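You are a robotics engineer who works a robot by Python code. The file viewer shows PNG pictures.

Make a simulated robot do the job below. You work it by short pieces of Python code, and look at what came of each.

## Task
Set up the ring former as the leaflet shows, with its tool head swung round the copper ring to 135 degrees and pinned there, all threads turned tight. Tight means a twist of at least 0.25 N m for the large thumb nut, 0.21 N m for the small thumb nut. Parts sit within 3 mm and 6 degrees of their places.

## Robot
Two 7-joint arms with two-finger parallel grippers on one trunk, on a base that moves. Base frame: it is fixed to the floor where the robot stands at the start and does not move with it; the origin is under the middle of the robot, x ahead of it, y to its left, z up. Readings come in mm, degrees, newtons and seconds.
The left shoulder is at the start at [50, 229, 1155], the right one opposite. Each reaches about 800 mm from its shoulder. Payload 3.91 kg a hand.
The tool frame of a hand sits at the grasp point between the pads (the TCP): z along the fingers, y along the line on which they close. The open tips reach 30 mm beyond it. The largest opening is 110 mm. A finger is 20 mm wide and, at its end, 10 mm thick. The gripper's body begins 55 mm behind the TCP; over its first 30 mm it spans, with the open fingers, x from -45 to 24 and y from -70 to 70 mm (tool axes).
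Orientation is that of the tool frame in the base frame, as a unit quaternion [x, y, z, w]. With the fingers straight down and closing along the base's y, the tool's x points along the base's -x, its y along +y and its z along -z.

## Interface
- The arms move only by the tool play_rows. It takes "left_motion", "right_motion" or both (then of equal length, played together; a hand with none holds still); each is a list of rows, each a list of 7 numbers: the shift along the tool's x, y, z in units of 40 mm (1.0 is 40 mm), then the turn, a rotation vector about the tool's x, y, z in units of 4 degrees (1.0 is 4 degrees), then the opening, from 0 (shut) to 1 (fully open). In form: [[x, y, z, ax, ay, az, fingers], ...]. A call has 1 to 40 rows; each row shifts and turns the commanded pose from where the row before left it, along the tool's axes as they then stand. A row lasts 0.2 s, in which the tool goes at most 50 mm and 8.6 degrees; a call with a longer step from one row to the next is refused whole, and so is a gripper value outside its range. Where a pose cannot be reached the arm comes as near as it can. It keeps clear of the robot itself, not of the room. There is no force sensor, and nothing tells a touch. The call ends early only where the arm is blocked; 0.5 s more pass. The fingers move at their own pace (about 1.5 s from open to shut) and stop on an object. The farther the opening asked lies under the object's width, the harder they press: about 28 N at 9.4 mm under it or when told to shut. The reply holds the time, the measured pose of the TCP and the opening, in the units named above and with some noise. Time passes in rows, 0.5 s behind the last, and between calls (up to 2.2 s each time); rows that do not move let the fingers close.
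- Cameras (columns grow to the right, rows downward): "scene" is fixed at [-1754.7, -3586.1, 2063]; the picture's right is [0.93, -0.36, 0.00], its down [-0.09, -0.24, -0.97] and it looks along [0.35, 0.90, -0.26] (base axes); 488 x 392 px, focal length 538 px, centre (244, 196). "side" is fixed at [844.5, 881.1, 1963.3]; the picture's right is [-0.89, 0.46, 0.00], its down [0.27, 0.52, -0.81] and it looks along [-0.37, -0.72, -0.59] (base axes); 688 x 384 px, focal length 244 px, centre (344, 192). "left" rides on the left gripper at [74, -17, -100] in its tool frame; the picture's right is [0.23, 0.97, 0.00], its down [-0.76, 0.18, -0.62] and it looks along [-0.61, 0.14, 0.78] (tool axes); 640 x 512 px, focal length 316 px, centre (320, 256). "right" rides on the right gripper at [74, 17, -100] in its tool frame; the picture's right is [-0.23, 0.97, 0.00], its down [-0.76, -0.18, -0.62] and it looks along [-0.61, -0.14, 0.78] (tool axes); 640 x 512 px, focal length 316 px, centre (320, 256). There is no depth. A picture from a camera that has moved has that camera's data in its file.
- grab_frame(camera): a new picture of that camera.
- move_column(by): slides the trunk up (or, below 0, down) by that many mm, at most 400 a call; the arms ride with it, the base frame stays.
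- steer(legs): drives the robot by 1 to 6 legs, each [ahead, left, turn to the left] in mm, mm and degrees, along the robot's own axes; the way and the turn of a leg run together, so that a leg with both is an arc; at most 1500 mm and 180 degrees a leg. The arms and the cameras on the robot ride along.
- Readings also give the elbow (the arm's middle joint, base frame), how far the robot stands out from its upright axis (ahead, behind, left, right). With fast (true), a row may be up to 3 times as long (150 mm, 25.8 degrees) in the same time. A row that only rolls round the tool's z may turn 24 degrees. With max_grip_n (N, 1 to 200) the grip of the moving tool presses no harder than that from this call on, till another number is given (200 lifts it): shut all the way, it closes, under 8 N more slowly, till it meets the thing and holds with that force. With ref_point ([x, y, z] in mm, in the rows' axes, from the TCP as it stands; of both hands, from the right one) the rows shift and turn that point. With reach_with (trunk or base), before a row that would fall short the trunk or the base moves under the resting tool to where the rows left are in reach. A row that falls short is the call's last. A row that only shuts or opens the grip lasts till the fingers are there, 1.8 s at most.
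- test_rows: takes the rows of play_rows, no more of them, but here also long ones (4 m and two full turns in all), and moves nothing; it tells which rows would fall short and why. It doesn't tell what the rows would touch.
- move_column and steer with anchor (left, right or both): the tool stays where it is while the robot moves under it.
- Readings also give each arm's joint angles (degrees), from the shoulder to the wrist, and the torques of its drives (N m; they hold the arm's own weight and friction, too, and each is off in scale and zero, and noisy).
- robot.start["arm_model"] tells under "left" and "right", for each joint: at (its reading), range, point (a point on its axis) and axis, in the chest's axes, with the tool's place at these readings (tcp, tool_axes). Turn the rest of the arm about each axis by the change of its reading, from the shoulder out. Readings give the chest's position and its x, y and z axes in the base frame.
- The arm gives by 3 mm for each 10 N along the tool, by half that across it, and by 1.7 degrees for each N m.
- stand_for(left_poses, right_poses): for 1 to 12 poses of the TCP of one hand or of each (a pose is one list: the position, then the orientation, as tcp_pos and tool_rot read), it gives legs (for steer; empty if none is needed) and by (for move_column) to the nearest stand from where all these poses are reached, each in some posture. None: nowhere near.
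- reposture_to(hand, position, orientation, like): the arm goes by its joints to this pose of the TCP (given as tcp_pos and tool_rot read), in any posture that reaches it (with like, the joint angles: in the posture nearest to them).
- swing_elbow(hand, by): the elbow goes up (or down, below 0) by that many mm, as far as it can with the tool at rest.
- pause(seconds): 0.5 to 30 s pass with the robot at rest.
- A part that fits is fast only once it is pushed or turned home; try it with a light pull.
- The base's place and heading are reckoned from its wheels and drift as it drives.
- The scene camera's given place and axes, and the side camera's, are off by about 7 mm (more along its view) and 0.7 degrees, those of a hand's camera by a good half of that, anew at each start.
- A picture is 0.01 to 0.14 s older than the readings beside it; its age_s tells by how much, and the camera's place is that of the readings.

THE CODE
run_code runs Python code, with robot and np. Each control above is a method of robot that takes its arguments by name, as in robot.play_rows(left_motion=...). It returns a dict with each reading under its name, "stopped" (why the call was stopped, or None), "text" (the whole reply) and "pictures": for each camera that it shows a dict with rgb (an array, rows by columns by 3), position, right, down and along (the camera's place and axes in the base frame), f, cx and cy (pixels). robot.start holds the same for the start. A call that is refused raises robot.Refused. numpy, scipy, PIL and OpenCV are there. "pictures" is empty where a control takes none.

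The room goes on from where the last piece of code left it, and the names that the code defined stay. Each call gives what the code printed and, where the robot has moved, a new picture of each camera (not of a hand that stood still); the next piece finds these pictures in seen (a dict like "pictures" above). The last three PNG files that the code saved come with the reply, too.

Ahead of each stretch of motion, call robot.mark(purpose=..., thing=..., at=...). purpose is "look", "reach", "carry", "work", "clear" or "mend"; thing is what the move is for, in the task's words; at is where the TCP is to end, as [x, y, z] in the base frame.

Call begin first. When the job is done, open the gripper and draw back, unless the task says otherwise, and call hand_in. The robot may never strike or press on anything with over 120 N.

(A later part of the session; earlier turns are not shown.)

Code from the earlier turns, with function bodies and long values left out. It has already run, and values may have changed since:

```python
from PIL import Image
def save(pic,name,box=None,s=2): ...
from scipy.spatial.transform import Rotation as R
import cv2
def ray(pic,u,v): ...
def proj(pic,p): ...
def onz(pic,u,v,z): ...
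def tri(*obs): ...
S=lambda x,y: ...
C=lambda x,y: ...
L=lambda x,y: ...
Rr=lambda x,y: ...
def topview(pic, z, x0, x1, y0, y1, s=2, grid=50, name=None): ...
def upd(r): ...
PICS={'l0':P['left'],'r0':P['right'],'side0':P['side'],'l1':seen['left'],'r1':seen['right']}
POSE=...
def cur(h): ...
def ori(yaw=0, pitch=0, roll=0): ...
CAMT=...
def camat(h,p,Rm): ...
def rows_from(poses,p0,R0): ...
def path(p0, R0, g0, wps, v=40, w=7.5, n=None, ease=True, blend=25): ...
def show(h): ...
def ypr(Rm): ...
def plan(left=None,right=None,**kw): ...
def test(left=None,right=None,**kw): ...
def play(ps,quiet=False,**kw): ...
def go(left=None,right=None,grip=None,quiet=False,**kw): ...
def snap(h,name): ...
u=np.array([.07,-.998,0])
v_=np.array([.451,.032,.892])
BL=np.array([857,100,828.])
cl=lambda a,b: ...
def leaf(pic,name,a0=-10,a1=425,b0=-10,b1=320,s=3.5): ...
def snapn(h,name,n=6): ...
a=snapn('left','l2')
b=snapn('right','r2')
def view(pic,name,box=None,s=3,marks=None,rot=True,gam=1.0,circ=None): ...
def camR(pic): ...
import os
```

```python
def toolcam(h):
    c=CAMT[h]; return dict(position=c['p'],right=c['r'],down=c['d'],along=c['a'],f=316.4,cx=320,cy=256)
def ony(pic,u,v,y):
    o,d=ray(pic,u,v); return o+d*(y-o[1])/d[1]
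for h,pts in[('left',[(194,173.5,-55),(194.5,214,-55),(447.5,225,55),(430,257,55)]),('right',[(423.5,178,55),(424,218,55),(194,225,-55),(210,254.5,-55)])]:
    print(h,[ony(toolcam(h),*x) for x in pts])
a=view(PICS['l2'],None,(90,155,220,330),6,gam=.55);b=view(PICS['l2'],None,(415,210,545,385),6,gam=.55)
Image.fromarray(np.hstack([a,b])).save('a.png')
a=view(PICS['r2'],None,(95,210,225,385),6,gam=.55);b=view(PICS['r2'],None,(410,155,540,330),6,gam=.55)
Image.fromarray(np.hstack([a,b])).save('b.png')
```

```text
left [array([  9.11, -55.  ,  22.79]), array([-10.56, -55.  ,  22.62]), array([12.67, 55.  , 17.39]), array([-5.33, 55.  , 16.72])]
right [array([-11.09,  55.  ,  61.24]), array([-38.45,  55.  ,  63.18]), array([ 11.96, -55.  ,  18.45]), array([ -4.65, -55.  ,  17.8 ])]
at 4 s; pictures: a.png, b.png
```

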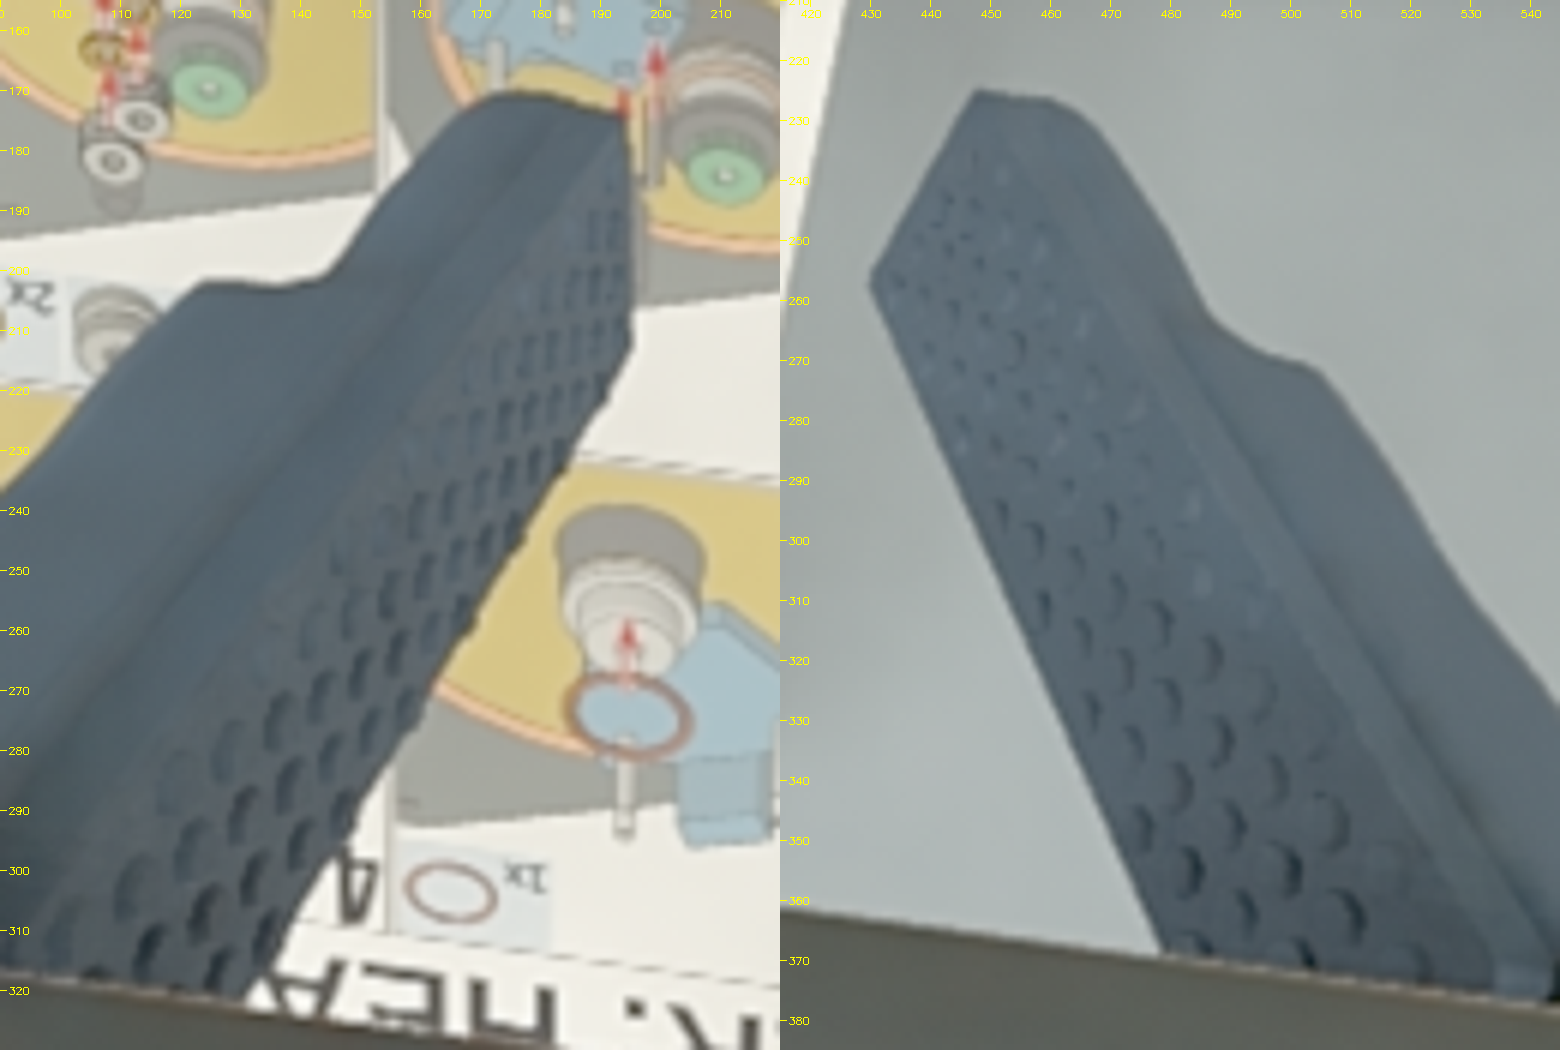

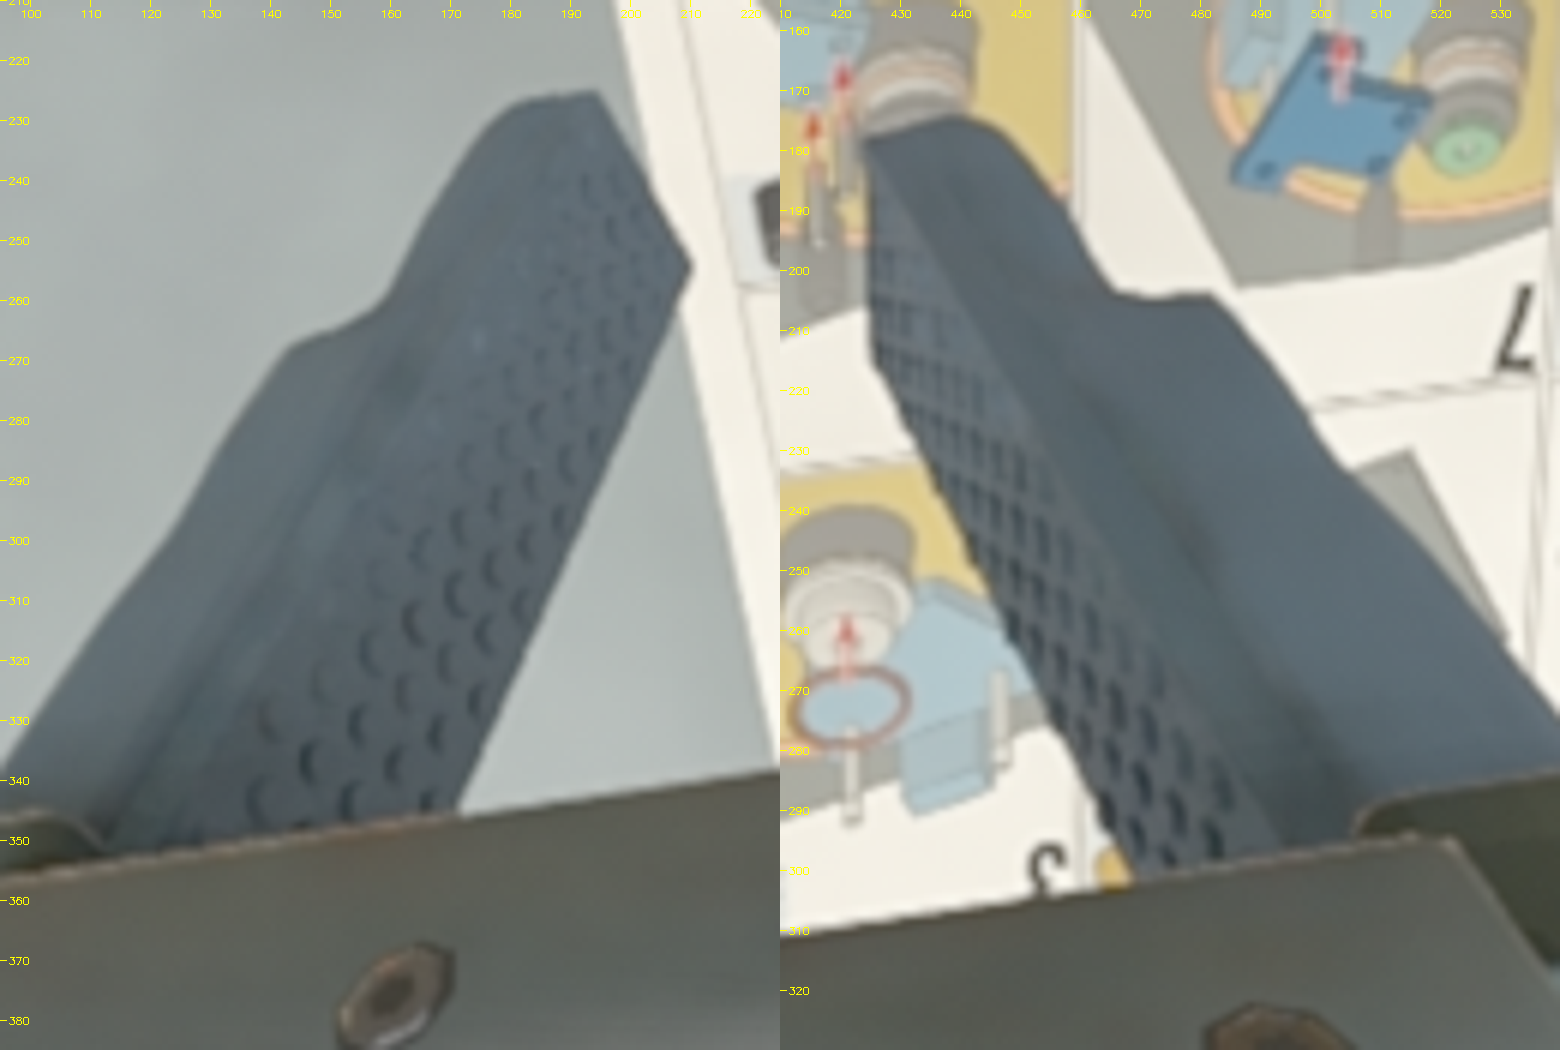

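```python
from scipy.optimize import least_squares
from scipy import ndimage as ndi
def nomR(h):
    s=1 if h=='left' else -1; a=np.radians(13.13);t=np.radians(38.52)
    rad=np.array([np.cos(a),-s*np.sin(a),0]); r=np.array([s*np.sin(a),np.cos(a),0]); al=-rad*np.sin(t)+np.array([0,0,np.cos(t)])
    return np.array([r,np.cross(al,r),al]).T
NOM={'left':(np.array([74,-17.2,-100.]),nomR('left')),'right':(np.array([74,17.2,-100.]),nomR('right'))}
def tcp_of(pic,h):
    M=camR(pic);U,_,Vt=np.linalg.svd(M);M=U@Vt
    Rt=M@NOM[h][1].T; return np.array(pic['position'])-Rt@NOM[h][0],R.from_matrix(Rt)
hand=lambda n:'left' if n[0]=='l' else 'right'
def blob(pic,u,v,r=6,dark=True):
    im=np.asarray(pic['rgb'],float).mean(2)
    for it in range(2):
        x0,y0=int(u-r),int(v-r); x0=max(x0,0);y0=max(y0,0); w=im[y0:int(v+r)+1,x0:int(u+r)+1]
        if not dark: w=-w
        bg=np.median(np.r_[w[0],w[-1],w[:,0],w[:,-1]]); lo=np.percentile(w,3)
        m=np.clip((bg-w)/(bg-lo),0,1); m=np.clip((m-.25)/.5,0,1)
        lab,n=ndi.label(m>0); k=lab[min(int(v)-y0,w.shape[0]-1),int(u)-x0]
        if k==0: break
        m=m*(lab==k); cy,cx=ndi.center_of_mass(m); u,v=x0+cx+.5,y0+cy+.5
    return u,v
OBS={}
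def ob(name,r=7,refine=True,**kw):
    for n,uv in kw.items():
        q=blob(PICS[n],*uv,r=r) if refine else uv
        if np.hypot(q[0]-uv[0],q[1]-uv[1])>1.5: print('moved',name,n,uv,np.round(q,1))
        OBS.setdefault(name,{})[n]=np.array(q,float)
ob('Lni',l0=(243.3,165.7),r0=(481,185.3))
ob('Lno',r=9,l0=(409.5,190),l1=(611.8,16.6))
ob('Lfi',r=5,l0=(242.5,304.5),l1=(339.6,213.8),r1=(587,192))
ob('Lfo',r=4,l0=(363.5,317),l1=(485.8,233.6),r0=(616.5,287))
ob('Rni',r=6,r0=(221,251.3),r1=(241.8,74))
ob('Rno',r=6,r0=(101.5,282),r1=(72.8,135.2))
ob('Rfi',r=6,r1=(314.6,256.6),l1=(51,175))
ob('Bfr',r=6,l1=(90,187),r1=(347,253))
ob('Bfl',r=6,l1=(302.6,215.4),r1=(547,209),l0=(211,307))
ob('Bnr',r=6,r0=(246.8,241),r1=(281,44))
ob('hole',r=8,l0=(79.7,173),r0=(346.7,247),r1=(432,45))
# planar features by SIFT on rectified views
def rect(pic,O,U,V,a0,a1,b0,b1,s):
    A,B=np.meshgrid(a0+(np.arange(int((a1-a0)*s))+.5)/s,b1-(np.arange(int((b1-b0)*s))+.5)/s)
    X=O+A[...,None]*U+B[...,None]*V; uv=proj(pic,X).astype(np.float32)
    return cv2.remap(np.asarray(pic['rgb']).astype(np.float32).mean(2),uv[...,0]-.5,uv[...,1]-.5,cv2.INTER_CUBIC),uv
def gripmask(n):
    m=np.ones((512,640),np.uint8)
    polys={'l':[[(0,285),(120,198),(165,162),(203,166),(203,216),(140,318),(470,358),(422,255),(445,217),(470,222),(512,265),(590,365),(640,400),(640,512),(0,512)]],
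           'r':[[(0,420),(55,345),(138,260),(175,220),(200,217),(218,254),(180,338),(458,296),(417,218),(417,170),(450,167),(488,198),(535,278),(585,285),(590,380),(640,430),(640,512),(0,512)]]}[n[0]]
    cv2.fillPoly(m,[np.array(p,np.int32) for p in polys],0); return m
def planematch(n1,n2,O,U,V,box,tag,s=2,w=14,search=45,thr=.85,maxn=40):
    i1,uv1=rect(PICS[n1],O,U,V,*box,s);i2,uv2=rect(PICS[n2],O,U,V,*box,s)
    mk=lambda n,uv:cv2.erode(cv2.remap(gripmask(n),uv[...,0],uv[...,1],cv2.INTER_NEAREST),np.ones((2*w+3,2*w+3),np.uint8),borderValue=0)
    m1,m2=mk(n1,uv1),mk(n2,uv2)
    pts=cv2.goodFeaturesToTrack(cv2.GaussianBlur(i1,(0,0),1.5),maxn,.05,25,mask=m1&m2,blockSize=15); out=[]
    if pts is None: return 0
    for x,y in pts[:,0].astype(int):
        t=i1[y-w:y+w+1,x-w:x+w+1]; y0,x0=max(0,y-w-search),max(0,x-w-search); S_=i2[y0:y+w+search+1,x0:x+w+search+1]
        c=cv2.matchTemplate(S_,t,cv2.TM_CCOEFF_NORMED); j,i=np.unravel_index(c.argmax(),c.shape)
        if c.max()<thr or min(i,j)==0 or j==c.shape[0]-1 or i==c.shape[1]-1: continue
        sub=lambda a,b,c_:.5*(a-c_)/(a-2*b+c_)
        X=x0+i+w+sub(*c[j,i-1:i+2]);Y=y0+j+w+sub(*c[j-1:j+2,i])
        if not m2[int(Y),int(X)]: continue
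        out.append((x,y,X,Y))
    out=np.array(out,np.float32)
    if len(out)>=6:
        H,inl=cv2.findHomography(out[:,:2],out[:,2:],cv2.RANSAC,1.5); out=out[inl[:,0]>0]
    for k,(x,y,X,Y) in enumerate(out):
        OBS[f'{tag}_{n1}{n2}_{k}']={n1:uv1[int(y),int(x)].astype(float),n2:np.array([ndi.map_coordinates(uv2[...,c_],[[Y],[X]],order=1)[0] for c_ in(0,1)],float)}
    return len(out)
for a,b in[('l2','r2'),('l1','l2'),('r1','r2'),('l1','r2'),('r1','l2')]:
    print(a,b,planematch(a,b,BL,u,v_,(-10,425,-10,320),'leaf'))
EX,EY=np.array([1.,0,0]),np.array([0,1.,0])
FING={'left':[((10,-55,30),(194.5,173.8)),((-10,-55,30),(195.5,212.8)),((10,55,30),(447.8,225)),((-10,55,30),(430,256.2))],
      'right':[((10,-55,30),(194.3,225.2)),((-10,-55,30),(210.5,254.3)),((10,55,30),(424.2,178)),((-10,55,30),(425.3,215.3))]}
EDGE={'left':[(-55,(131.2,322.2)),(55,(478.7,369.2))],'right':[(-55,(171.3,346)),(55,(468.7,302.5))]}
CAL={'left':np.zeros(6),'right':np.zeros(6),'odo':np.zeros(3),'fing':np.array([10.,55,30])}
def mount(h,cal=None):
    c=(cal or CAL)[h]; return NOM[h][0]+NOM[h][1]@c[:3],NOM[h][1]@R.from_rotvec(np.radians(c[3:6])).as_matrix()
def mk(pos,M,pic=None):
    d=dict(position=pos,right=M[:,0],down=M[:,1],along=M[:,2],f=316.4,cx=320,cy=256)
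    if pic is not None: d['rgb']=pic['rgb']
    return d
def toolcam(h,cal=None,pic=None): return mk(*mount(h,cal),pic)
TC={}
def cam(n,cal=None):
    cal=cal or CAL; h=hand(n)
    key=(n,tuple(PICS[n]['position']))
    if key not in TC: p,Rm=tcp_of(PICS[n],h); TC[key]=(p,Rm.as_matrix())
    p,Rm=TC[key]
    if n in('l0','r0'):
        Z=R.from_euler('z',cal['odo'][2],degrees=True).as_matrix(); p=Z@p+np.r_[cal['odo'][:2],0]; Rm=Z@Rm
    mp,mR=mount(h,cal); return mk(p+Rm@mp,Rm@mR,PICS[n])
def tri0(cams,uvs):
    A=np.zeros((3,3));b=np.zeros(3)
    for it in range(2):
        A[:]=0;b[:]=0
        for c,uv in zip(cams,uvs):
            o,d=ray(c,*uv);w=1 if it==0 else 1/np.sum((p-o)**2);M=w*(np.eye(3)-np.outer(d,d));A+=M;b+=M@o
        p=np.linalg.solve(A,b)
    return p
def unpack(x): return {'left':x[:6],'right':x[6:12],'odo':x[12:15],'fing':x[15:18]}
def resid(x,verbose=False):
    cal=unpack(x); cams={n:cam(n,cal) for n in set(k for o in OBS.values() for k in o)}; res=[]
    for name,o in OBS.items():
        if len(o)<2: continue
        p=tri0([cams[n] for n in o],list(o.values())); e=np.concatenate([proj(cams[n],p)-uv for n,uv in o.items()]); res.append(e/(.5 if '_' in name else .3))
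        if verbose and '_' not in name: print(name,p,dict(zip(o,e.reshape(-1,2).round(1).tolist())))
    w,hy,z=cal['fing']
    for h in FING:
        c=toolcam(h,cal)
        for X,uv in FING[h]:
            e=proj(c,np.array(X)*[w/10,hy/55,z/30])-uv; res.append(e/.7)
            if verbose: print(h,X,e)
        for y,uv in EDGE[h]:
            a,b=proj(c,[-w,y*hy/55,z]),proj(c,[-w,y*hy/55,-30]); t=(b-a)/np.linalg.norm(b-a); res.append([np.cross(t,np.array(uv)-a)/.7])
        res.append(cal[h]/[4,4,10,.5,.5,.5])
    res.append(cal['odo']/[10,10,1]); res.append((cal['fing']-[10,55,30])/[1,.5,FZ])
    return np.concatenate(res)
FZ=5
def calib(verbose=True):
    global CAL
    x0=np.concatenate([CAL[k] for k in('left','right','odo','fing')])
    s=least_squares(resid,x0,loss='soft_l1'); CAL=unpack(s.x)
    sd=np.sqrt(np.diag(np.linalg.inv(s.jac.T@s.jac)))
    r=resid(s.x,verbose); print('rms',np.sqrt(np.mean(r**2)),len(r)); print(CAL);print('sd',unpack(sd))
import warnings;warnings.filterwarnings('ignore')
calib()
```

```text
moved Lfo l0 (363.5, 317) [363.7 319. ]
moved Lfo r0 (616.5, 287) [616.8 289.2]
moved Bfr r1 (347, 253) [348.3 255.3]
moved Bnr r1 (281, 44) [283.   45.5]
l2 r2 28
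l1 l2 33
r1 r2 26
l1 r2 25
r1 l2 18
Lni [520.13  81.51 830.1 ] {'l0': [0.2, -0.4], 'r0': [-0.1, 0.5]}
Lno [505.51 335.76 831.05] {'l0': [0.0, 0.0], 'l1': [-0.1, -0.1]}
Lfi [819.29  99.78 831.37] {'l0': [0.2, 0.1], 'l1': [-0.2, -0.1], 'r1': [0.2, 0.1]}
Lfo [802.4  351.8  836.07] {'l0': [-0.4, -0.7], 'l1': [0.5, 0.5], 'r0': [-0.0, 0.2]}
Rni [ 548.05 -358.06  827.55] {'r0': [-0.1, -0.0], 'r1': [0.1, 0.0]}
Rno [ 564.15 -613.02  827.12] {'r0': [-0.2, 0.0], 'r1': [0.2, 0.0]}
Rfi [ 848.05 -338.88  828.24] {'r1': [-0.0, 0.1], 'l1': [0.1, -0.1]}
Bfr [ 849.98 -279.01  839.15] {'l1': [0.0, -0.0], 'r1': [-0.0, 0.0]}
Bfl [828.82  40.54 842.01] {'l1': [-0.2, -0.2], 'r1': [0.1, 0.1], 'l0': [0.3, 0.1]}
Bnr [ 530.34 -298.9   837.74] {'r0': [0.1, 0.0], 'r1': [-0.1, -0.0]}
hole [ 566.75 -136.3   858.22] {'l0': [0.3, -0.2], 'r0': [-0.1, 0.3], 'r1': [0.0, -0.1]}
left (10, -55, 30) [-0.42 -0.79]
left (-10, -55, 30) [-0.22  0.44]
left (10, 55, 30) [ 0.27 -2.51]
left (-10, 55, 30) [ 0.13 -1.05]
right (10, -55, 30) [1.16 1.97]
right (-10, -55, 30) [1.64 2.22]
right (10, 55, 30) [-0.76  1.45]
right (-10, 55, 30) [-0.66  0.07]
rms 0.4703591520263228 610
{'left': array([-0.67, -2.82,  6.02,  0.32, -0.42,  0.75]), 'right': array([ 5.55, -2.99, -8.38,  0.21,  0.05,  0.08]), 'odo': array([ 8.1 , -0.89,  0.01]), 'fing': array([ 9.63, 55.99, 28.66])}
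sd {'left': array([0.27, 1.  , 0.78, 0.14, 0.07, 0.09]), 'right': array([0.38, 1.01, 0.99, 0.11, 0.09, 0.08]), 'odo': array([0.74, 1.14, 0.09]), 'fing': array([0.28, 0.66, 1.68])}
at 4 s; pictures: none, as the robot has not moved
```

```python
ob('Lfo',refine=False,l0=(363.5,317),l1=(485.8,233.6)); OBS['Lfo'].pop('r0')
LEVEL=[['Lni','Lno','Lfi','Lfo','Rni','Rno','Rfi'],['Bfr','Bfl','Bnr']]
def undist(uv,h,ex):
    f,k=ex[h]; d=(np.array(uv)-[320,256])/(316.4*(1+f)); return np.array([320,256])+316.4*d*(1+k*np.sum(d*d))
def resid2(x,verbose=False,pf=.02,pk=.02):
    cal=unpack(x); ex={'left':x[18:20],'right':x[20:22]}
    cams={n:cam(n,cal) for n in set(k for o in OBS.values() for k in o)}; res=[];PT={}
    for name,o in OBS.items():
        if len(o)<2: continue
        o={n:undist(uv,hand(n),ex) for n,uv in o.items()}
        p=tri0([cams[n] for n in o],list(o.values())); PT[name]=p; e=np.concatenate([proj(cams[n],p)-uv for n,uv in o.items()]); res.append(e/(.3 if '_' in name else .2))
        if verbose and '_' not in name: print(name,p,dict(zip(o,e.reshape(-1,2).round(1).tolist())))
    for g in LEVEL:
        z=np.array([PT[k][2] for k in g]); res.append((z-z.mean())/.5)
    w,hy,z=cal['fing']
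    for h in FING:
        c=toolcam(h,cal)
        for X,uv in FING[h]:
            e=proj(c,np.array(X)*[w/10,hy/55,z/30])-undist(uv,h,ex); res.append(e/.5)
            if verbose: print(h,X,e)
        for y,uv in EDGE[h]:
            a,b=proj(c,[-w,y*hy/55,z]),proj(c,[-w,y*hy/55,-30]); t=(b-a)/np.linalg.norm(b-a); res.append([np.cross(t,undist(uv,h,ex)-a)/.7])
        res.append(cal[h]/[4,4,10,.5,.5,.5]); res.append(ex[h]/[pf,pk])
    res.append(cal['odo']/[10,10,1]); res.append((cal['fing']-[10,55,30])/[1,.5,FZ])
    return np.concatenate(res)
for pf,pk in[(1e-5,1e-5),(.03,.03)]:
    s=least_squares(resid2,np.r_[np.concatenate([CAL[k] for k in('left','right','odo','fing')]),0,0,0,0],loss='soft_l1',kwargs=dict(pf=pf,pk=pk),x_scale='jac')
    r=resid2(s.x,True,pf,pk);sd=np.sqrt(np.diag(np.linalg.inv(s.jac.T@s.jac)));print(s.cost,unpack(s.x),s.x[18:]*100,'\nsd',sd[:18],sd[18:]*100)
```

```text
Lni [519.15  81.15 829.65] {'l0': [0.1, -0.4], 'r0': [-0.1, 0.5]}
Lno [504.42 336.03 829.44] {'l0': [0.1, 0.1], 'l1': [-0.1, -0.1]}
Lfi [819.2   99.69 829.95] {'l0': [0.1, 0.0], 'l1': [-0.1, -0.1], 'r1': [0.1, 0.1]}
Lfo [803.69 354.21 829.  ] {'l0': [0.0, 0.1], 'l1': [-0.1, -0.1]}
Rni [ 547.26 -358.49  828.66] {'r0': [-0.2, -0.0], 'r1': [0.1, 0.0]}
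Rno [ 563.16 -612.34  829.63] {'r0': [-0.3, 0.1], 'r1': [0.3, 0.0]}
Rfi [ 847.64 -339.71  828.18] {'r1': [-0.0, 0.1], 'l1': [0.0, -0.1]}
Bfr [ 849.53 -279.74  839.04] {'l1': [-0.0, 0.0], 'r1': [0.0, -0.0]}
Bfl [828.69  40.32 840.82] {'l1': [-0.1, -0.1], 'r1': [0.1, 0.1], 'l0': [0.2, 0.0]}
Bnr [ 529.59 -299.42  838.53] {'r0': [-0.0, -0.0], 'r1': [0.0, 0.0]}
hole [ 566.14 -136.79  858.07] {'l0': [0.2, -0.3], 'r0': [-0.2, 0.2], 'r1': [0.1, -0.0]}
left (10, -55, 30) [-0.4  -0.87]
left (-10, -55, 30) [-0.24  0.06]
left (10, 55, 30) [ 0.13 -2.39]
left (-10, 55, 30) [ 0.14 -1.16]
right (10, -55, 30) [2.09 2.18]
right (-10, -55, 30) [2.35 2.11]
right (10, 55, 30) [-0.37  2.03]
right (-10, 55, 30) [-0.31  0.27]
74.33834387904926 {'left': array([-0.51, -3.02,  5.75,  0.39, -0.46,  0.7 ]), 'right': array([ 5.61, -3.65, -9.1 ,  0.16, -0.05,  0.02]), 'odo': array([ 7.81, -1.45,  0.1 ]), 'fing': array([ 9.62, 56.37, 29.58])} [ 0. -0. -0.  0.] 
sd [0.2  0.72 0.51 0.08 0.05 0.06 0.3  0.74 0.64 0.07 0.06 0.05 0.46 0.6  0.05 0.27 0.52 1.33] [0. 0. 0. 0.]
Lni [518.05  82.34 830.89] {'l0': [0.2, -0.4], 'r0': [-0.1, 0.6]}
Lno [503.35 337.94 830.41] {'l0': [0.0, 0.0], 'l1': [-0.0, -0.0]}
Lfi [818.53 100.65 830.83] {'l0': [0.0, 0.0], 'l1': [0.0, -0.1], 'r1': [-0.0, 0.1]}
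Lfo [802.93 356.2  830.12] {'l0': [0.0, 0.0], 'l1': [-0.0, -0.0]}
Rni [ 545.89 -359.06  829.84] {'r0': [-0.0, -0.0], 'r1': [0.0, 0.0]}
Rno [ 560.78 -614.    831.97] {'r0': [-0.0, 0.0], 'r1': [0.0, 0.0]}
Rfi [ 847.92 -340.73  827.66] {'r1': [-0.0, 0.1], 'l1': [0.0, -0.1]}
Bfr [ 849.44 -280.19  839.19] {'l1': [-0.0, 0.0], 'r1': [0.0, -0.0]}
Bfl [828.14  41.07 841.63] {'l1': [-0.0, -0.1], 'r1': [-0.0, 0.1], 'l0': [0.0, 0.0]}
Bnr [ 528.5  -299.75  839.36] {'r0': [0.1, 0.0], 'r1': [-0.1, -0.0]}
hole [ 565.74 -136.35  858.3 ] {'l0': [0.2, -0.3], 'r0': [-0.2, 0.2], 'r1': [0.2, 0.1]}
left (10, -55, 30) [-0.28 -0.98]
left (-10, -55, 30) [-0.12  0.14]
left (10, 55, 30) [ 0.06 -2.49]
left (-10, 55, 30) [ 0.02 -1.17]
right (10, -55, 30) [0.51 2.4 ]
right (-10, -55, 30) [1.11 2.59]
right (10, 55, 30) [-0.44  1.66]
right (-10, 55, 30) [-0.37  0.4 ]
66.87828251017547 {'left': array([-0.87, -1.12,  6.68,  0.56, -0.34,  0.74]), 'right': array([ 6.41, -1.9 , -5.56,  0.33, -0.21, -0.  ]), 'odo': array([ 7.59, -0.52,  0.09]), 'fing': array([ 9.49, 55.49, 26.72])} [-0.7  -0.08 -1.35  0.25] 
sd [0.24 0.83 0.93 0.12 0.07 0.06 0.3  0.82 1.03 0.09 0.08 0.06 0.51 0.64 0.05 0.25 0.51 1.32] [0.37 0.14 0.34 0.17]
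at 4 s; pictures: none, as the robot has not moved
```

```python
s=least_squares(resid2,np.r_[np.concatenate([CAL[k] for k in('left','right','odo','fing')]),0,0,0,0],loss='soft_l1',kwargs=dict(pf=1e-5,pk=1e-5),x_scale='jac');CAL=unpack(s.x)
def T(**kw):
    cs=[cam(n) for n in kw]; p=tri0(cs,list(kw.values())); return p,[np.round(proj(c,p)-uv,1).tolist() for c,uv in zip(cs,kw.values())]
for k,o in dict(brass=dict(l0=(348.3,303),l1=(477.6,208.5)),green=dict(l0=(308.5,302.5),l1=(428,207)),black=dict(l0=(359.8,265.4),l1=(511.8,146)),mandrel=dict(l0=(312.5,262.7),l1=(454.5,138.5)),
  nutA=dict(l0=(315,219.5),l1=(475.3,63.6)),nutB=dict(l0=(268,283.3),l1=(384.4,175.4)),wA=dict(l0=(344,213.4),l1=(515.6,54)),wB=dict(l0=(380.6,218.3),l1=(562.3,63)),red=dict(l0=(264.3,271.5),l1=(402,138)),ring=dict(l0=(272.8,207),l1=(418.3,47.5)),
  ax1=dict(r0=(208.6,285.3),r1=(223.7,120)),ax2=dict(r0=(234.2,321.7),r1=(257.8,192.4)),bw2=dict(r0=(210.3,314.5),r1=(223,193.5)),sp1=dict(r0=(226,292.5),r1=(247,149)),sp2=dict(r0=(198.4,299),r1=(207.5,162)),or1=dict(r0=(231.2,329.3),r1=(250.7,220)),or2=dict(r0=(258.2,331),r1=(286.6,223.4))).items():
    print(k,T(**o))
view(PICS['r1'],'a.png',(320,0,600,260),5,gam=.7)
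```

```text
brass (array([756.72, 306.67, 841.36]), [[0.1, 0.1], [-0.1, -0.1]])
green (array([770.1 , 228.48, 843.27]), [[0.1, 0.1], [-0.1, -0.1]])
black (array([656.61, 300.24, 843.59]), [[0.3, 0.3], [-0.3, -0.3]])
mandrel (array([662.53, 215.04, 851.05]), [[0.3, 0.3], [-0.3, -0.3]])
nutA (array([578.89, 201.53, 844.35]), [[0.1, 0.1], [-0.1, -0.1]])
nutB (array([734.88, 144.2 , 843.78]), [[0.1, 0.1], [-0.1, -0.1]])
wA (array([560.08, 244.6 , 840.54]), [[0.0, 0.0], [-0.0, -0.0]])
wB (array([556.26, 304.54, 840.37]), [[-0.0, -0.0], [0.1, 0.1]])
red (array([668.  , 135.67, 886.89]), [[-0.0, -0.0], [0.0, 0.0]])
ring (array([578.62, 132.59, 831.4 ]), [[0.3, 0.3], [-0.3, -0.4]])
ax1 (array([ 583.83, -387.89,  870.76]), [[-0.6, -0.0], [0.4, 0.1]])
ax2 (array([ 684.17, -381.01,  871.75]), [[-0.3, -0.0], [0.2, 0.0]])
bw2 (array([ 689.74, -444.73,  836.2 ]), [[-0.5, -0.0], [0.4, 0.1]])
sp1 (array([ 631.62, -382.15,  843.13]), [[-0.2, -0.0], [0.1, 0.0]])
sp2 (array([ 636.59, -442.99,  842.39]), [[-0.6, -0.0], [0.4, 0.1]])
or1 (array([ 743.68, -420.68,  836.66]), [[-0.3, -0.0], [0.2, 0.0]])
or2 (array([ 764.06, -366.53,  835.12]), [[-0.2, -0.0], [0.1, 0.0]])
at 4 s; pictures: a.png
```

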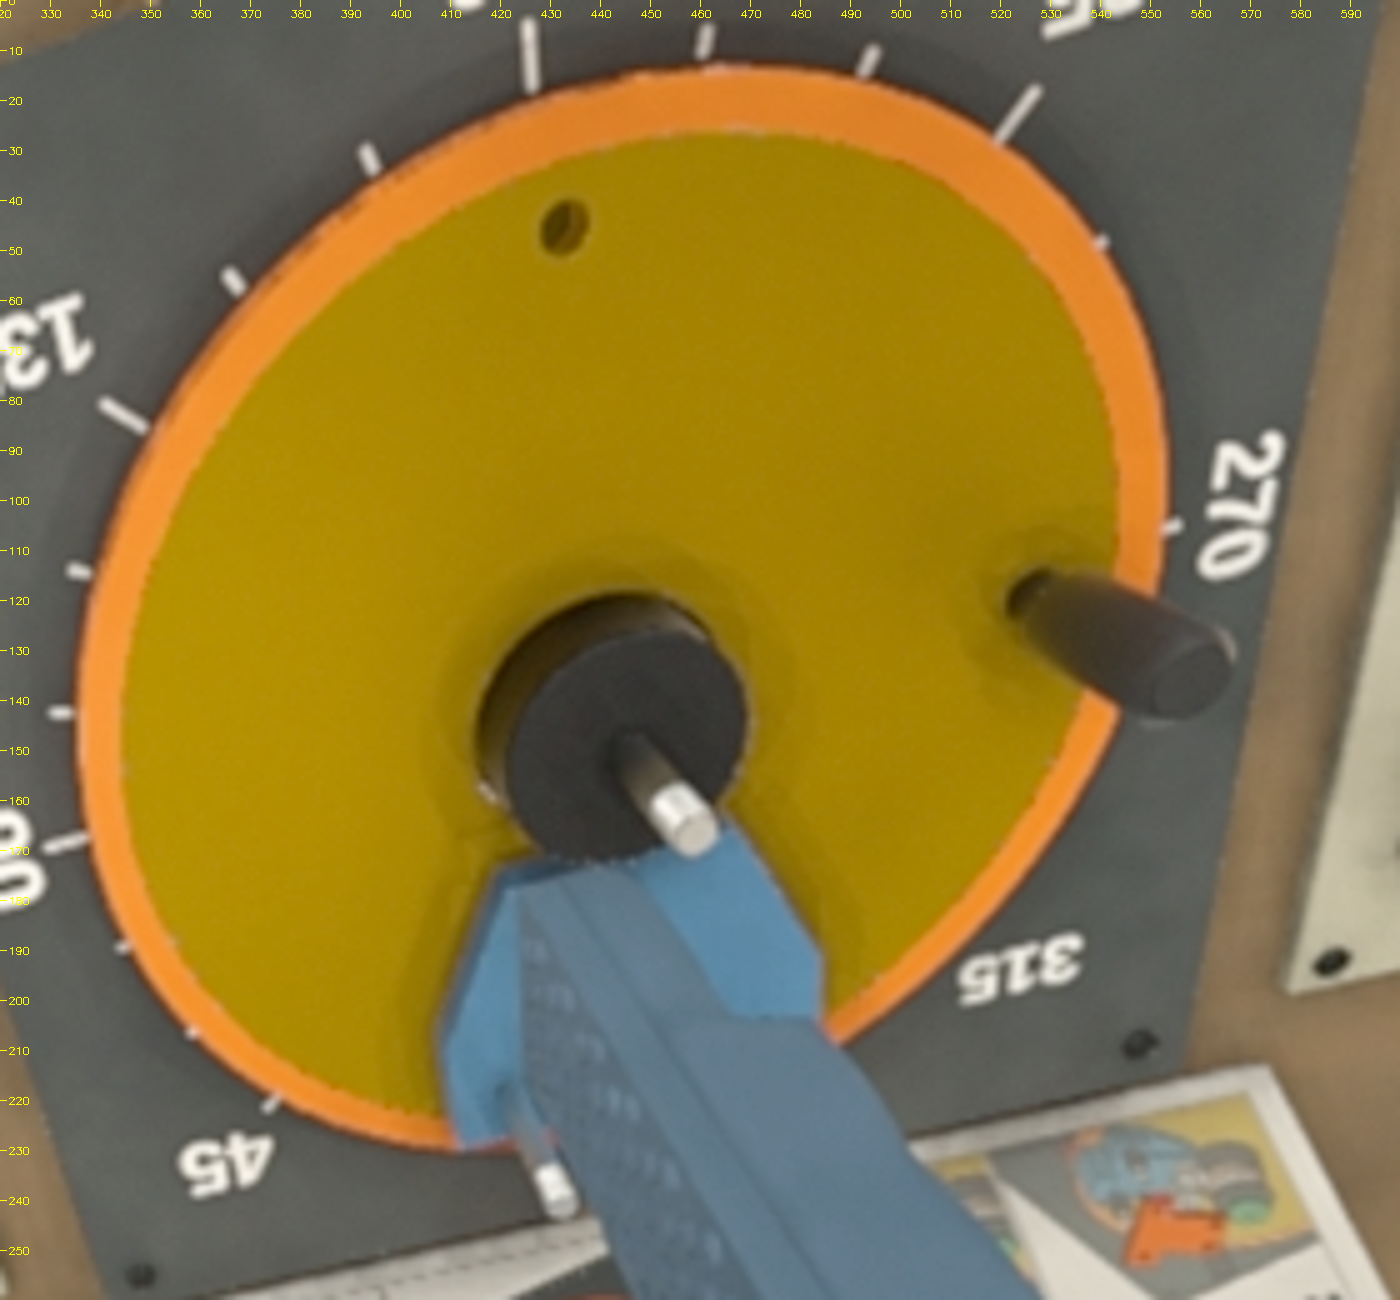

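```python
for k,o in dict(studtop=dict(l1=(160.6,105.8),r1=(458.4,165.8)),handletop=dict(l1=(266.8,121),r1=(557.8,135)),studR=dict(l1=(143,187.7),r1=(432.2,240.6))).items():
    print(k,T(**o))
def circle(c,r,n=60,a0=0,a1=360):
    t=np.radians(np.linspace(a0,a1,n,endpoint=(a1-a0)<360)); return np.array(c)+r*np.stack([np.cos(t),np.sin(t),0*t],1)
def edgepts(c_,X,Xo,win=3,sig=.7,minc=6):
    # X: model points, Xo: same points moved outward; returns found pixel positions, normals and strengths
    im=np.asarray(c_['rgb'],np.float32); uv=proj(c_,X); 
    tg=np.gradient(uv,axis=0); nrm=np.stack([tg[:,1],-tg[:,0]],1); nrm/=np.linalg.norm(nrm,axis=1)[:,None]+1e-9
    nrm*=np.sign(np.sum(nrm*(proj(c_,Xo)-uv),1))[:,None]
    ts=np.arange(-win-2,win+2.01,.25); Q=uv[:,None,:]+ts[None,:,None]*nrm[:,None,:]
    pr=cv2.remap(im,(Q[...,0]-.5).astype(np.float32),(Q[...,1]-.5).astype(np.float32),cv2.INTER_CUBIC,borderMode=cv2.BORDER_REPLICATE)
    g=np.linalg.norm(ndi.gaussian_filter1d(pr,sig*4,axis=1,order=1)*4,axis=2); g[:,:8]=0;g[:,-8:]=0
    k=g.argmax(1); st=g.max(1); ok=(k>8)&(k<len(ts)-9)&(st>minc)
    i=np.arange(len(k)); kk=np.clip(k,1,len(ts)-2); a,b,c=g[i,kk-1],g[i,kk],g[i,kk+1]; d=ts[kk]+.25*.5*(a-c)/np.minimum(a-2*b+c,-1e-9)
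    return uv+d[:,None]*nrm,nrm,ok
def fitcirc(cams,c,r,free='xyzr',arc=None,win=3,excl=None,n=72,pr=True,minc=6):
    # arc: None whole, or (mid,half) in degrees relative to the direction away from the camera
    x=np.r_[c,r].astype(float); idx=['xyzr'.index(k) for k in free]
    for it,wn in enumerate([win,max(1.5,win/2),1.25]):
        D=[]
        for c_ in cams:
            aw=np.degrees(np.arctan2(x[1]-c_['position'][1],x[0]-c_['position'][0]))
            for ar in ([(0,180)] if arc is None else arc if isinstance(arc,list) else [arc]):
                a0,a1=aw+ar[0]-ar[1],aw+ar[0]+ar[1]-1e-3; m=max(6,int(n*ar[1]/180))
                U=circle([0,0,0],1,m,a0,a1); q,nr,ok=edgepts(c_,x[:3]+U*x[3],x[:3]+U*(x[3]+1),wn,minc=minc)
                if excl is not None: ok&=~excl(U,q)
                D.append((c_,U[ok],q[ok],nr[ok]))
        def f(y):
            z=x.copy();z[idx]=y
            return np.concatenate([np.sum((proj(c_,z[:3]+U*z[3])-q)*nr,1) for c_,U,q,nr in D])
        s=least_squares(f,x[idx],loss='cauchy',f_scale=.3); x[idx]=s.x
    e=f(s.x)
    if pr: print('   circle',x[:3],'d %.2f'%(2*x[3]),'n',len(e),'in',int(np.sum(abs(e)<.5)),'mad %.2f'%np.median(abs(e)))
    return x
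c0,c1=cam('l0'),cam('l1')
PART={}
for k,c,r in[('brass',[756.7,306.7,841.4],28),('green',[770,228.5,843.3],18),('black',[656.6,300.2,843.6],27),('mandrel',[662.5,215,851],19),('nutA',[578.9,201.5,844.3],14.5),('nutB',[734.9,144.2,843.8],14.5),('wA',[560,244.6,840.5],11),('wB',[556.3,304.5,840.4],11),('red',[668,135.7,887],10),('ring',[578.6,132.6,831.4],28.5)]:
    print(k);PART[k]=fitcirc([c0,c1],c,r,free='xyr',arc=(0,100))
print('hub');HUB=fitcirc([cam('l1'),cam('r1')],[681,-129,878],30,arc=(0,100),win=4)
print('disc');DISC=fitcirc([cam('l1'),cam('r1'),cam('l0'),cam('r0')],[681,-129,858],125,win=4)
view(c0,'a.png',(235,170,415,325),7,circ=[circle(x[:3],x[3],30) for x in PART.values()])
view(cam('r1'),'b.png',(320,0,600,260),4,gam=.7,circ=[circle(HUB[:3],HUB[3]),circle(DISC[:3],DISC[3])])
```

```text
studtop (array([ 678.8 , -129.81,  930.33]), [[0.1, -0.3], [-0.0, 0.3]])
handletop (array([671.96, -23.41, 923.2 ]), [[0.3, -0.8], [-0.3, 1.2]])
studR (array([ 779.51, -159.52,  928.19]), [[-0.0, 0.1], [0.0, -0.1]])
brass
   circle [757.12 306.46 841.4 ] d 55.48 n 79 in 71 mad 0.10
green
   circle [770.18 228.22 843.3 ] d 37.09 n 80 in 78 mad 0.12
black
   circle [657.52 301.11 843.6 ] d 54.19 n 80 in 73 mad 0.17
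mandrel
   circle [662.08 214.8  851.  ] d 41.83 n 76 in 75 mad 0.17
nutA
   circle [579.03 201.74 844.3 ] d 28.05 n 78 in 66 mad 0.22
nutB
   circle [734.97 144.18 843.8 ] d 28.77 n 72 in 60 mad 0.24
wA
   circle [560.03 244.1  840.5 ] d 21.90 n 73 in 63 mad 0.13
wB
   circle [555.97 303.67 840.4 ] d 21.96 n 53 in 48 mad 0.12
red
   circle [667.76 135.79 887.  ] d 21.76 n 79 in 70 mad 0.14
ring
   circle [580.01 132.72 831.4 ] d 55.91 n 72 in 64 mad 0.19
hub
   circle [ 678.87 -129.49  880.6 ] d 59.22 n 65 in 56 mad 0.15
disc
   circle [ 678.4  -129.57  858.54] d 249.92 n 201 in 172 mad 0.23
at 4 s; pictures: a.png, b.png
```

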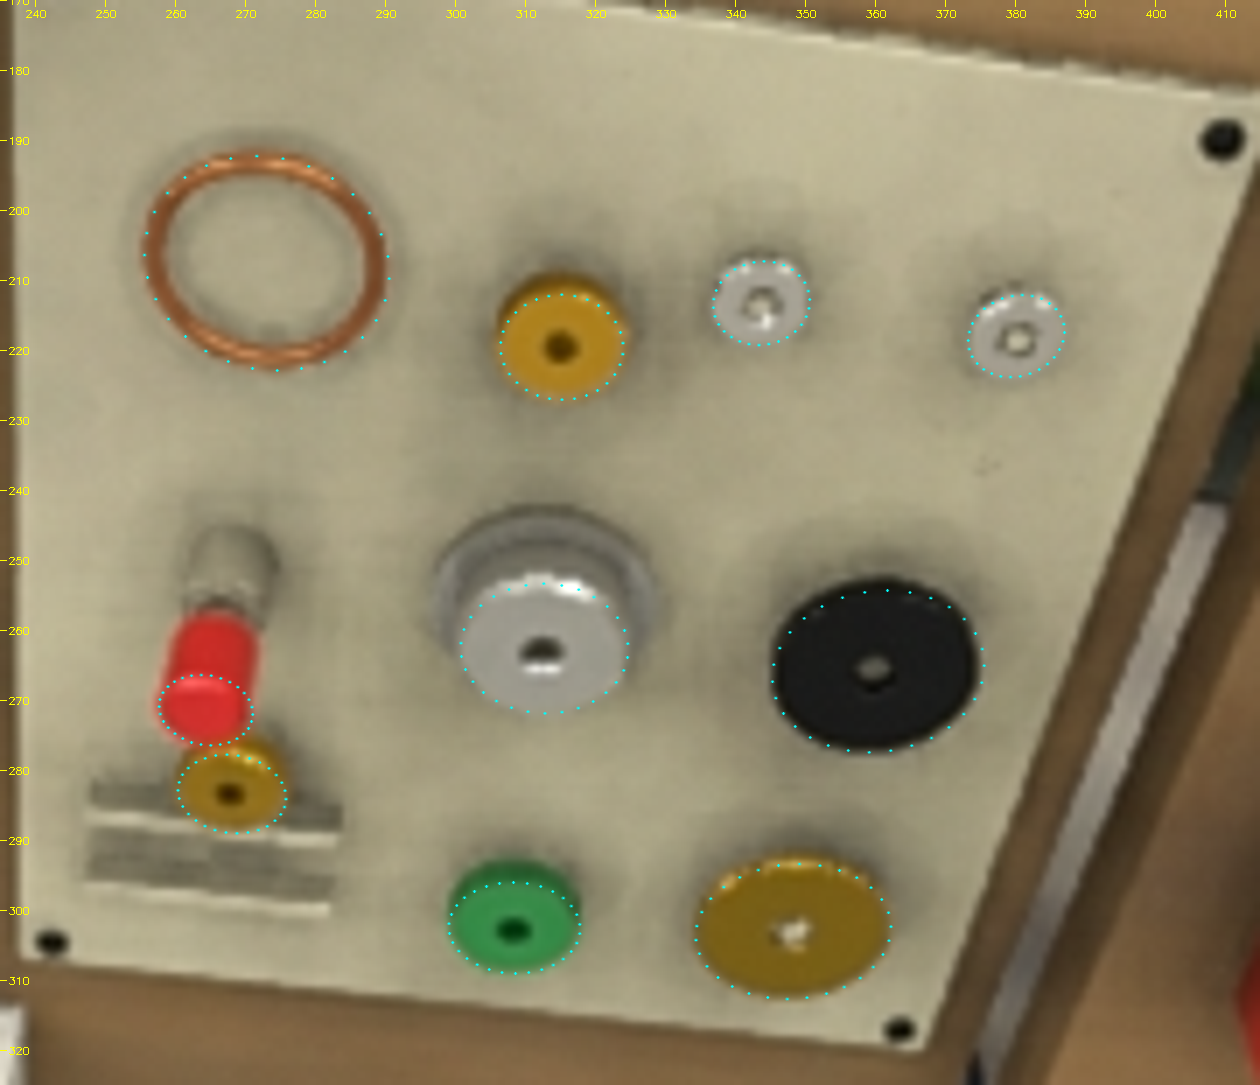

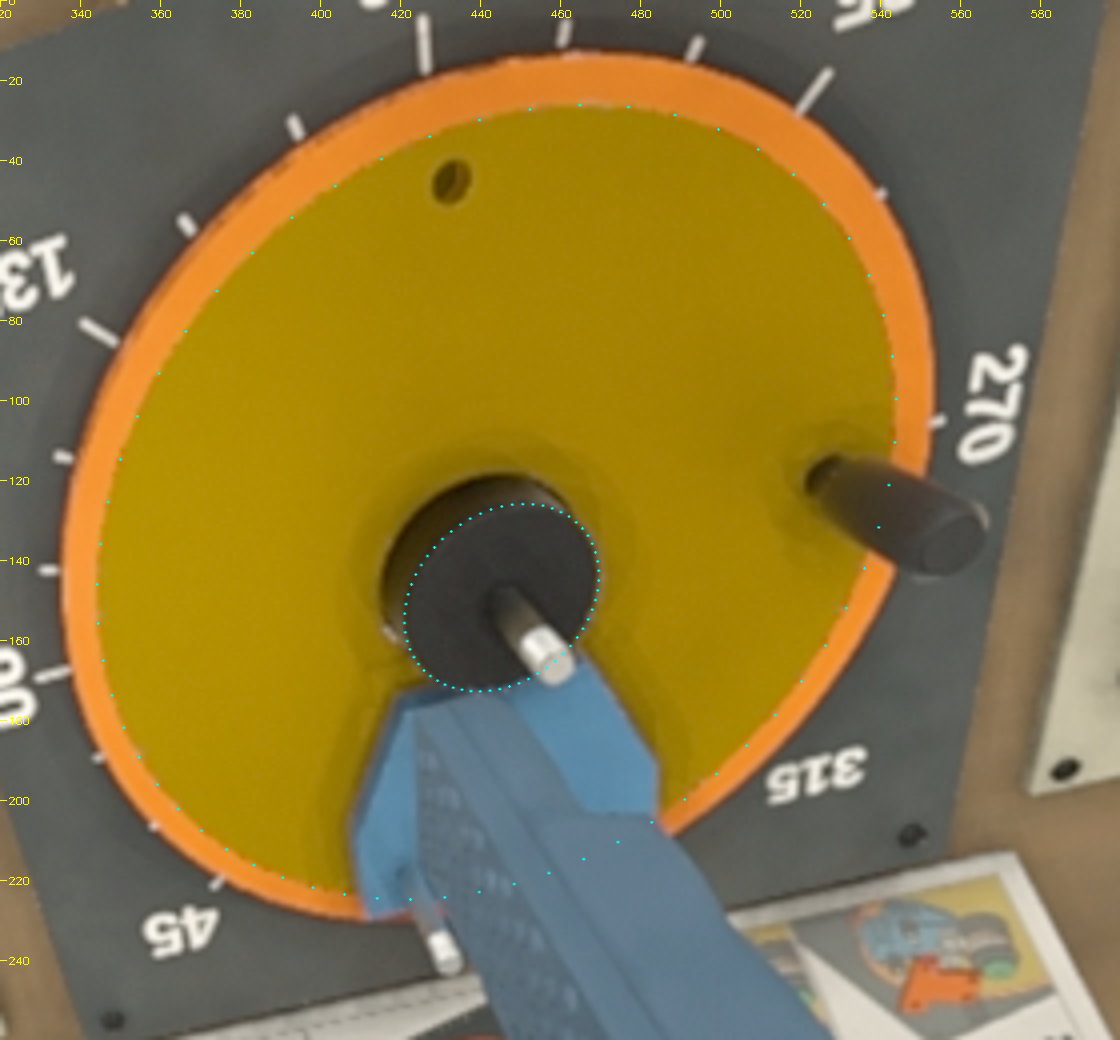

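```python
np.set_printoptions(precision=1,suppress=True,linewidth=160)
CEN=np.array([678.7,-129.6])
def camat(h,p,Rm):
    mp,mR=mount(h); return mk(np.array(p)+Rm.apply(mp),Rm.as_matrix()@mR)
Rw=ori(66,33); pw=np.array([620,-285,990.])
c=camat('right',pw,Rw); print(c['position'],proj(c,[*CEN,930]),proj(c,[*CEN,880]))
test(left=[([757,306,935],ori(10),.66)],right=[(pw,Rw)])
```

```text
[ 546.7 -389.2 1033.8] [349.  249.2] [341.5 203.9]
right hand would fall short: row 10 (row 10: joint 7 at its end (1 is at the shoulder); short by 11.0 mm and 3.0 degrees; another posture of the arm reaches the last pose; with reach_with the robot looks for a place from which the rows are in reach)
at 4 s; pictures: scene, side
```

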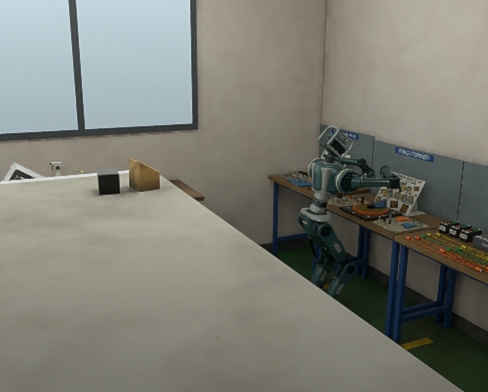

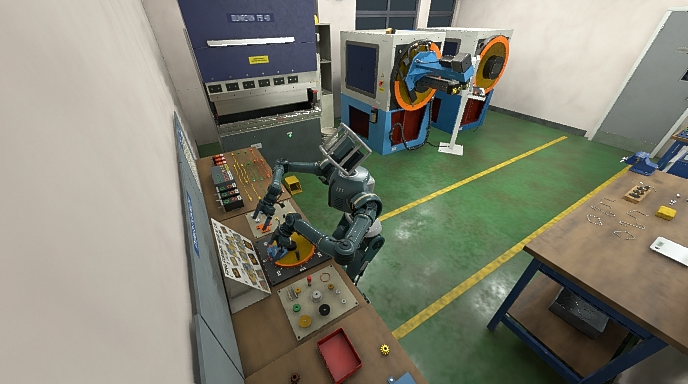

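```python
Rw=ori(48,42); pw=np.array([650,-300,1000.])
c=camat('right',pw,Rw); print(c['position'],proj(c,[*CEN,930]),proj(c,[*CEN,880]))
t=test(left=[([757,306,935],ori(10),.66)],right=[(pw,Rw)])
```

```text
[ 544.5 -380.4 1023.7] [433.4 185.8] [421.4 134. ]
every row is in reach
at 4 s; pictures: scene, side
```

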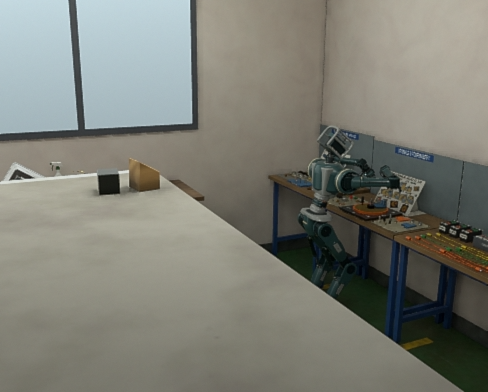

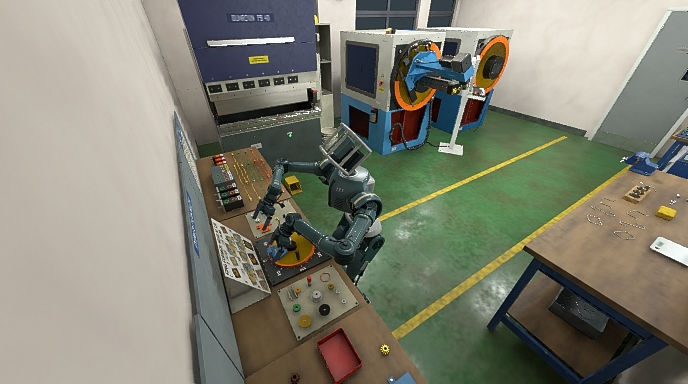

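```python
Rw=ori(52,40); pw=np.array([620,-288,995.])
c=camat('right',pw,Rw); print(c['position'],proj(c,[*CEN,930]),proj(c,[*CEN,880]))
t=test(left=[([757,306,935],ori(10),.66)],right=[(pw,Rw)])
if 'every' in t['text']:
    robot.mark(purpose="reach",thing="brass washer",at=[757,306,868])
    r=go(left=[([757,306,935],ori(10),.66)],right=[(pw,Rw)])
    snapn('left','l3');snapn('right','r3')
    for h,n in(('left','l3'),('right','r3')):
        p,Rm=tcp_of(PICS[n],h);print(p,ypr(Rm))
```

```text
[ 520.9 -374.9 1023.2] [387.3 212.5] [377.4 164.2]
every row is in reach
left tcp [756.9 307.4 934.6] yaw/pitch/roll [10.  -0.4 -0.1] open 72.3 err [-0.1  1.4 -0.4] rot err [-0.1  0.3 -0. ] 
   q [87.8, 64.1, -92.5, 77.3, -89.7, 85.6, -156.9] tq [11.25, -0.29, 6.42, -0.48, 0.13, 0.18, 0.05] elbow [463.2, 356.4, 1147.7] chest [259.4, -142.0, 1155.5] t 7.0
right tcp [ 620.4 -288.   995.3] yaw/pitch/roll [51.7 40.1  0.1] open 110.3 err [0.4 0.  0.3] rot err [ 0.1 -0.  -0.2] 
   q [83.8, 71.7, -87.0, 142.0, -108.4, 52.2, -156.3] tq [8.0, 0.02, 5.22, 0.13, -0.17, -0.43, 0.01] elbow [427.1, -659.1, 1145.6] chest [259.4, -142.0, 1155.5] t 7.0
pos sd [0.0, 0.0, 0.0] img sd 4.216184983923604
pos sd [0.0, 0.0, 0.0] img sd 3.6619623307914577
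[757.6 308.2 933.6] [10.  -0.4 -0.2]
[ 620.4 -286.   996. ] [51.8 40.   0.1]
at 7 s; pictures: scene, right, left, side
```

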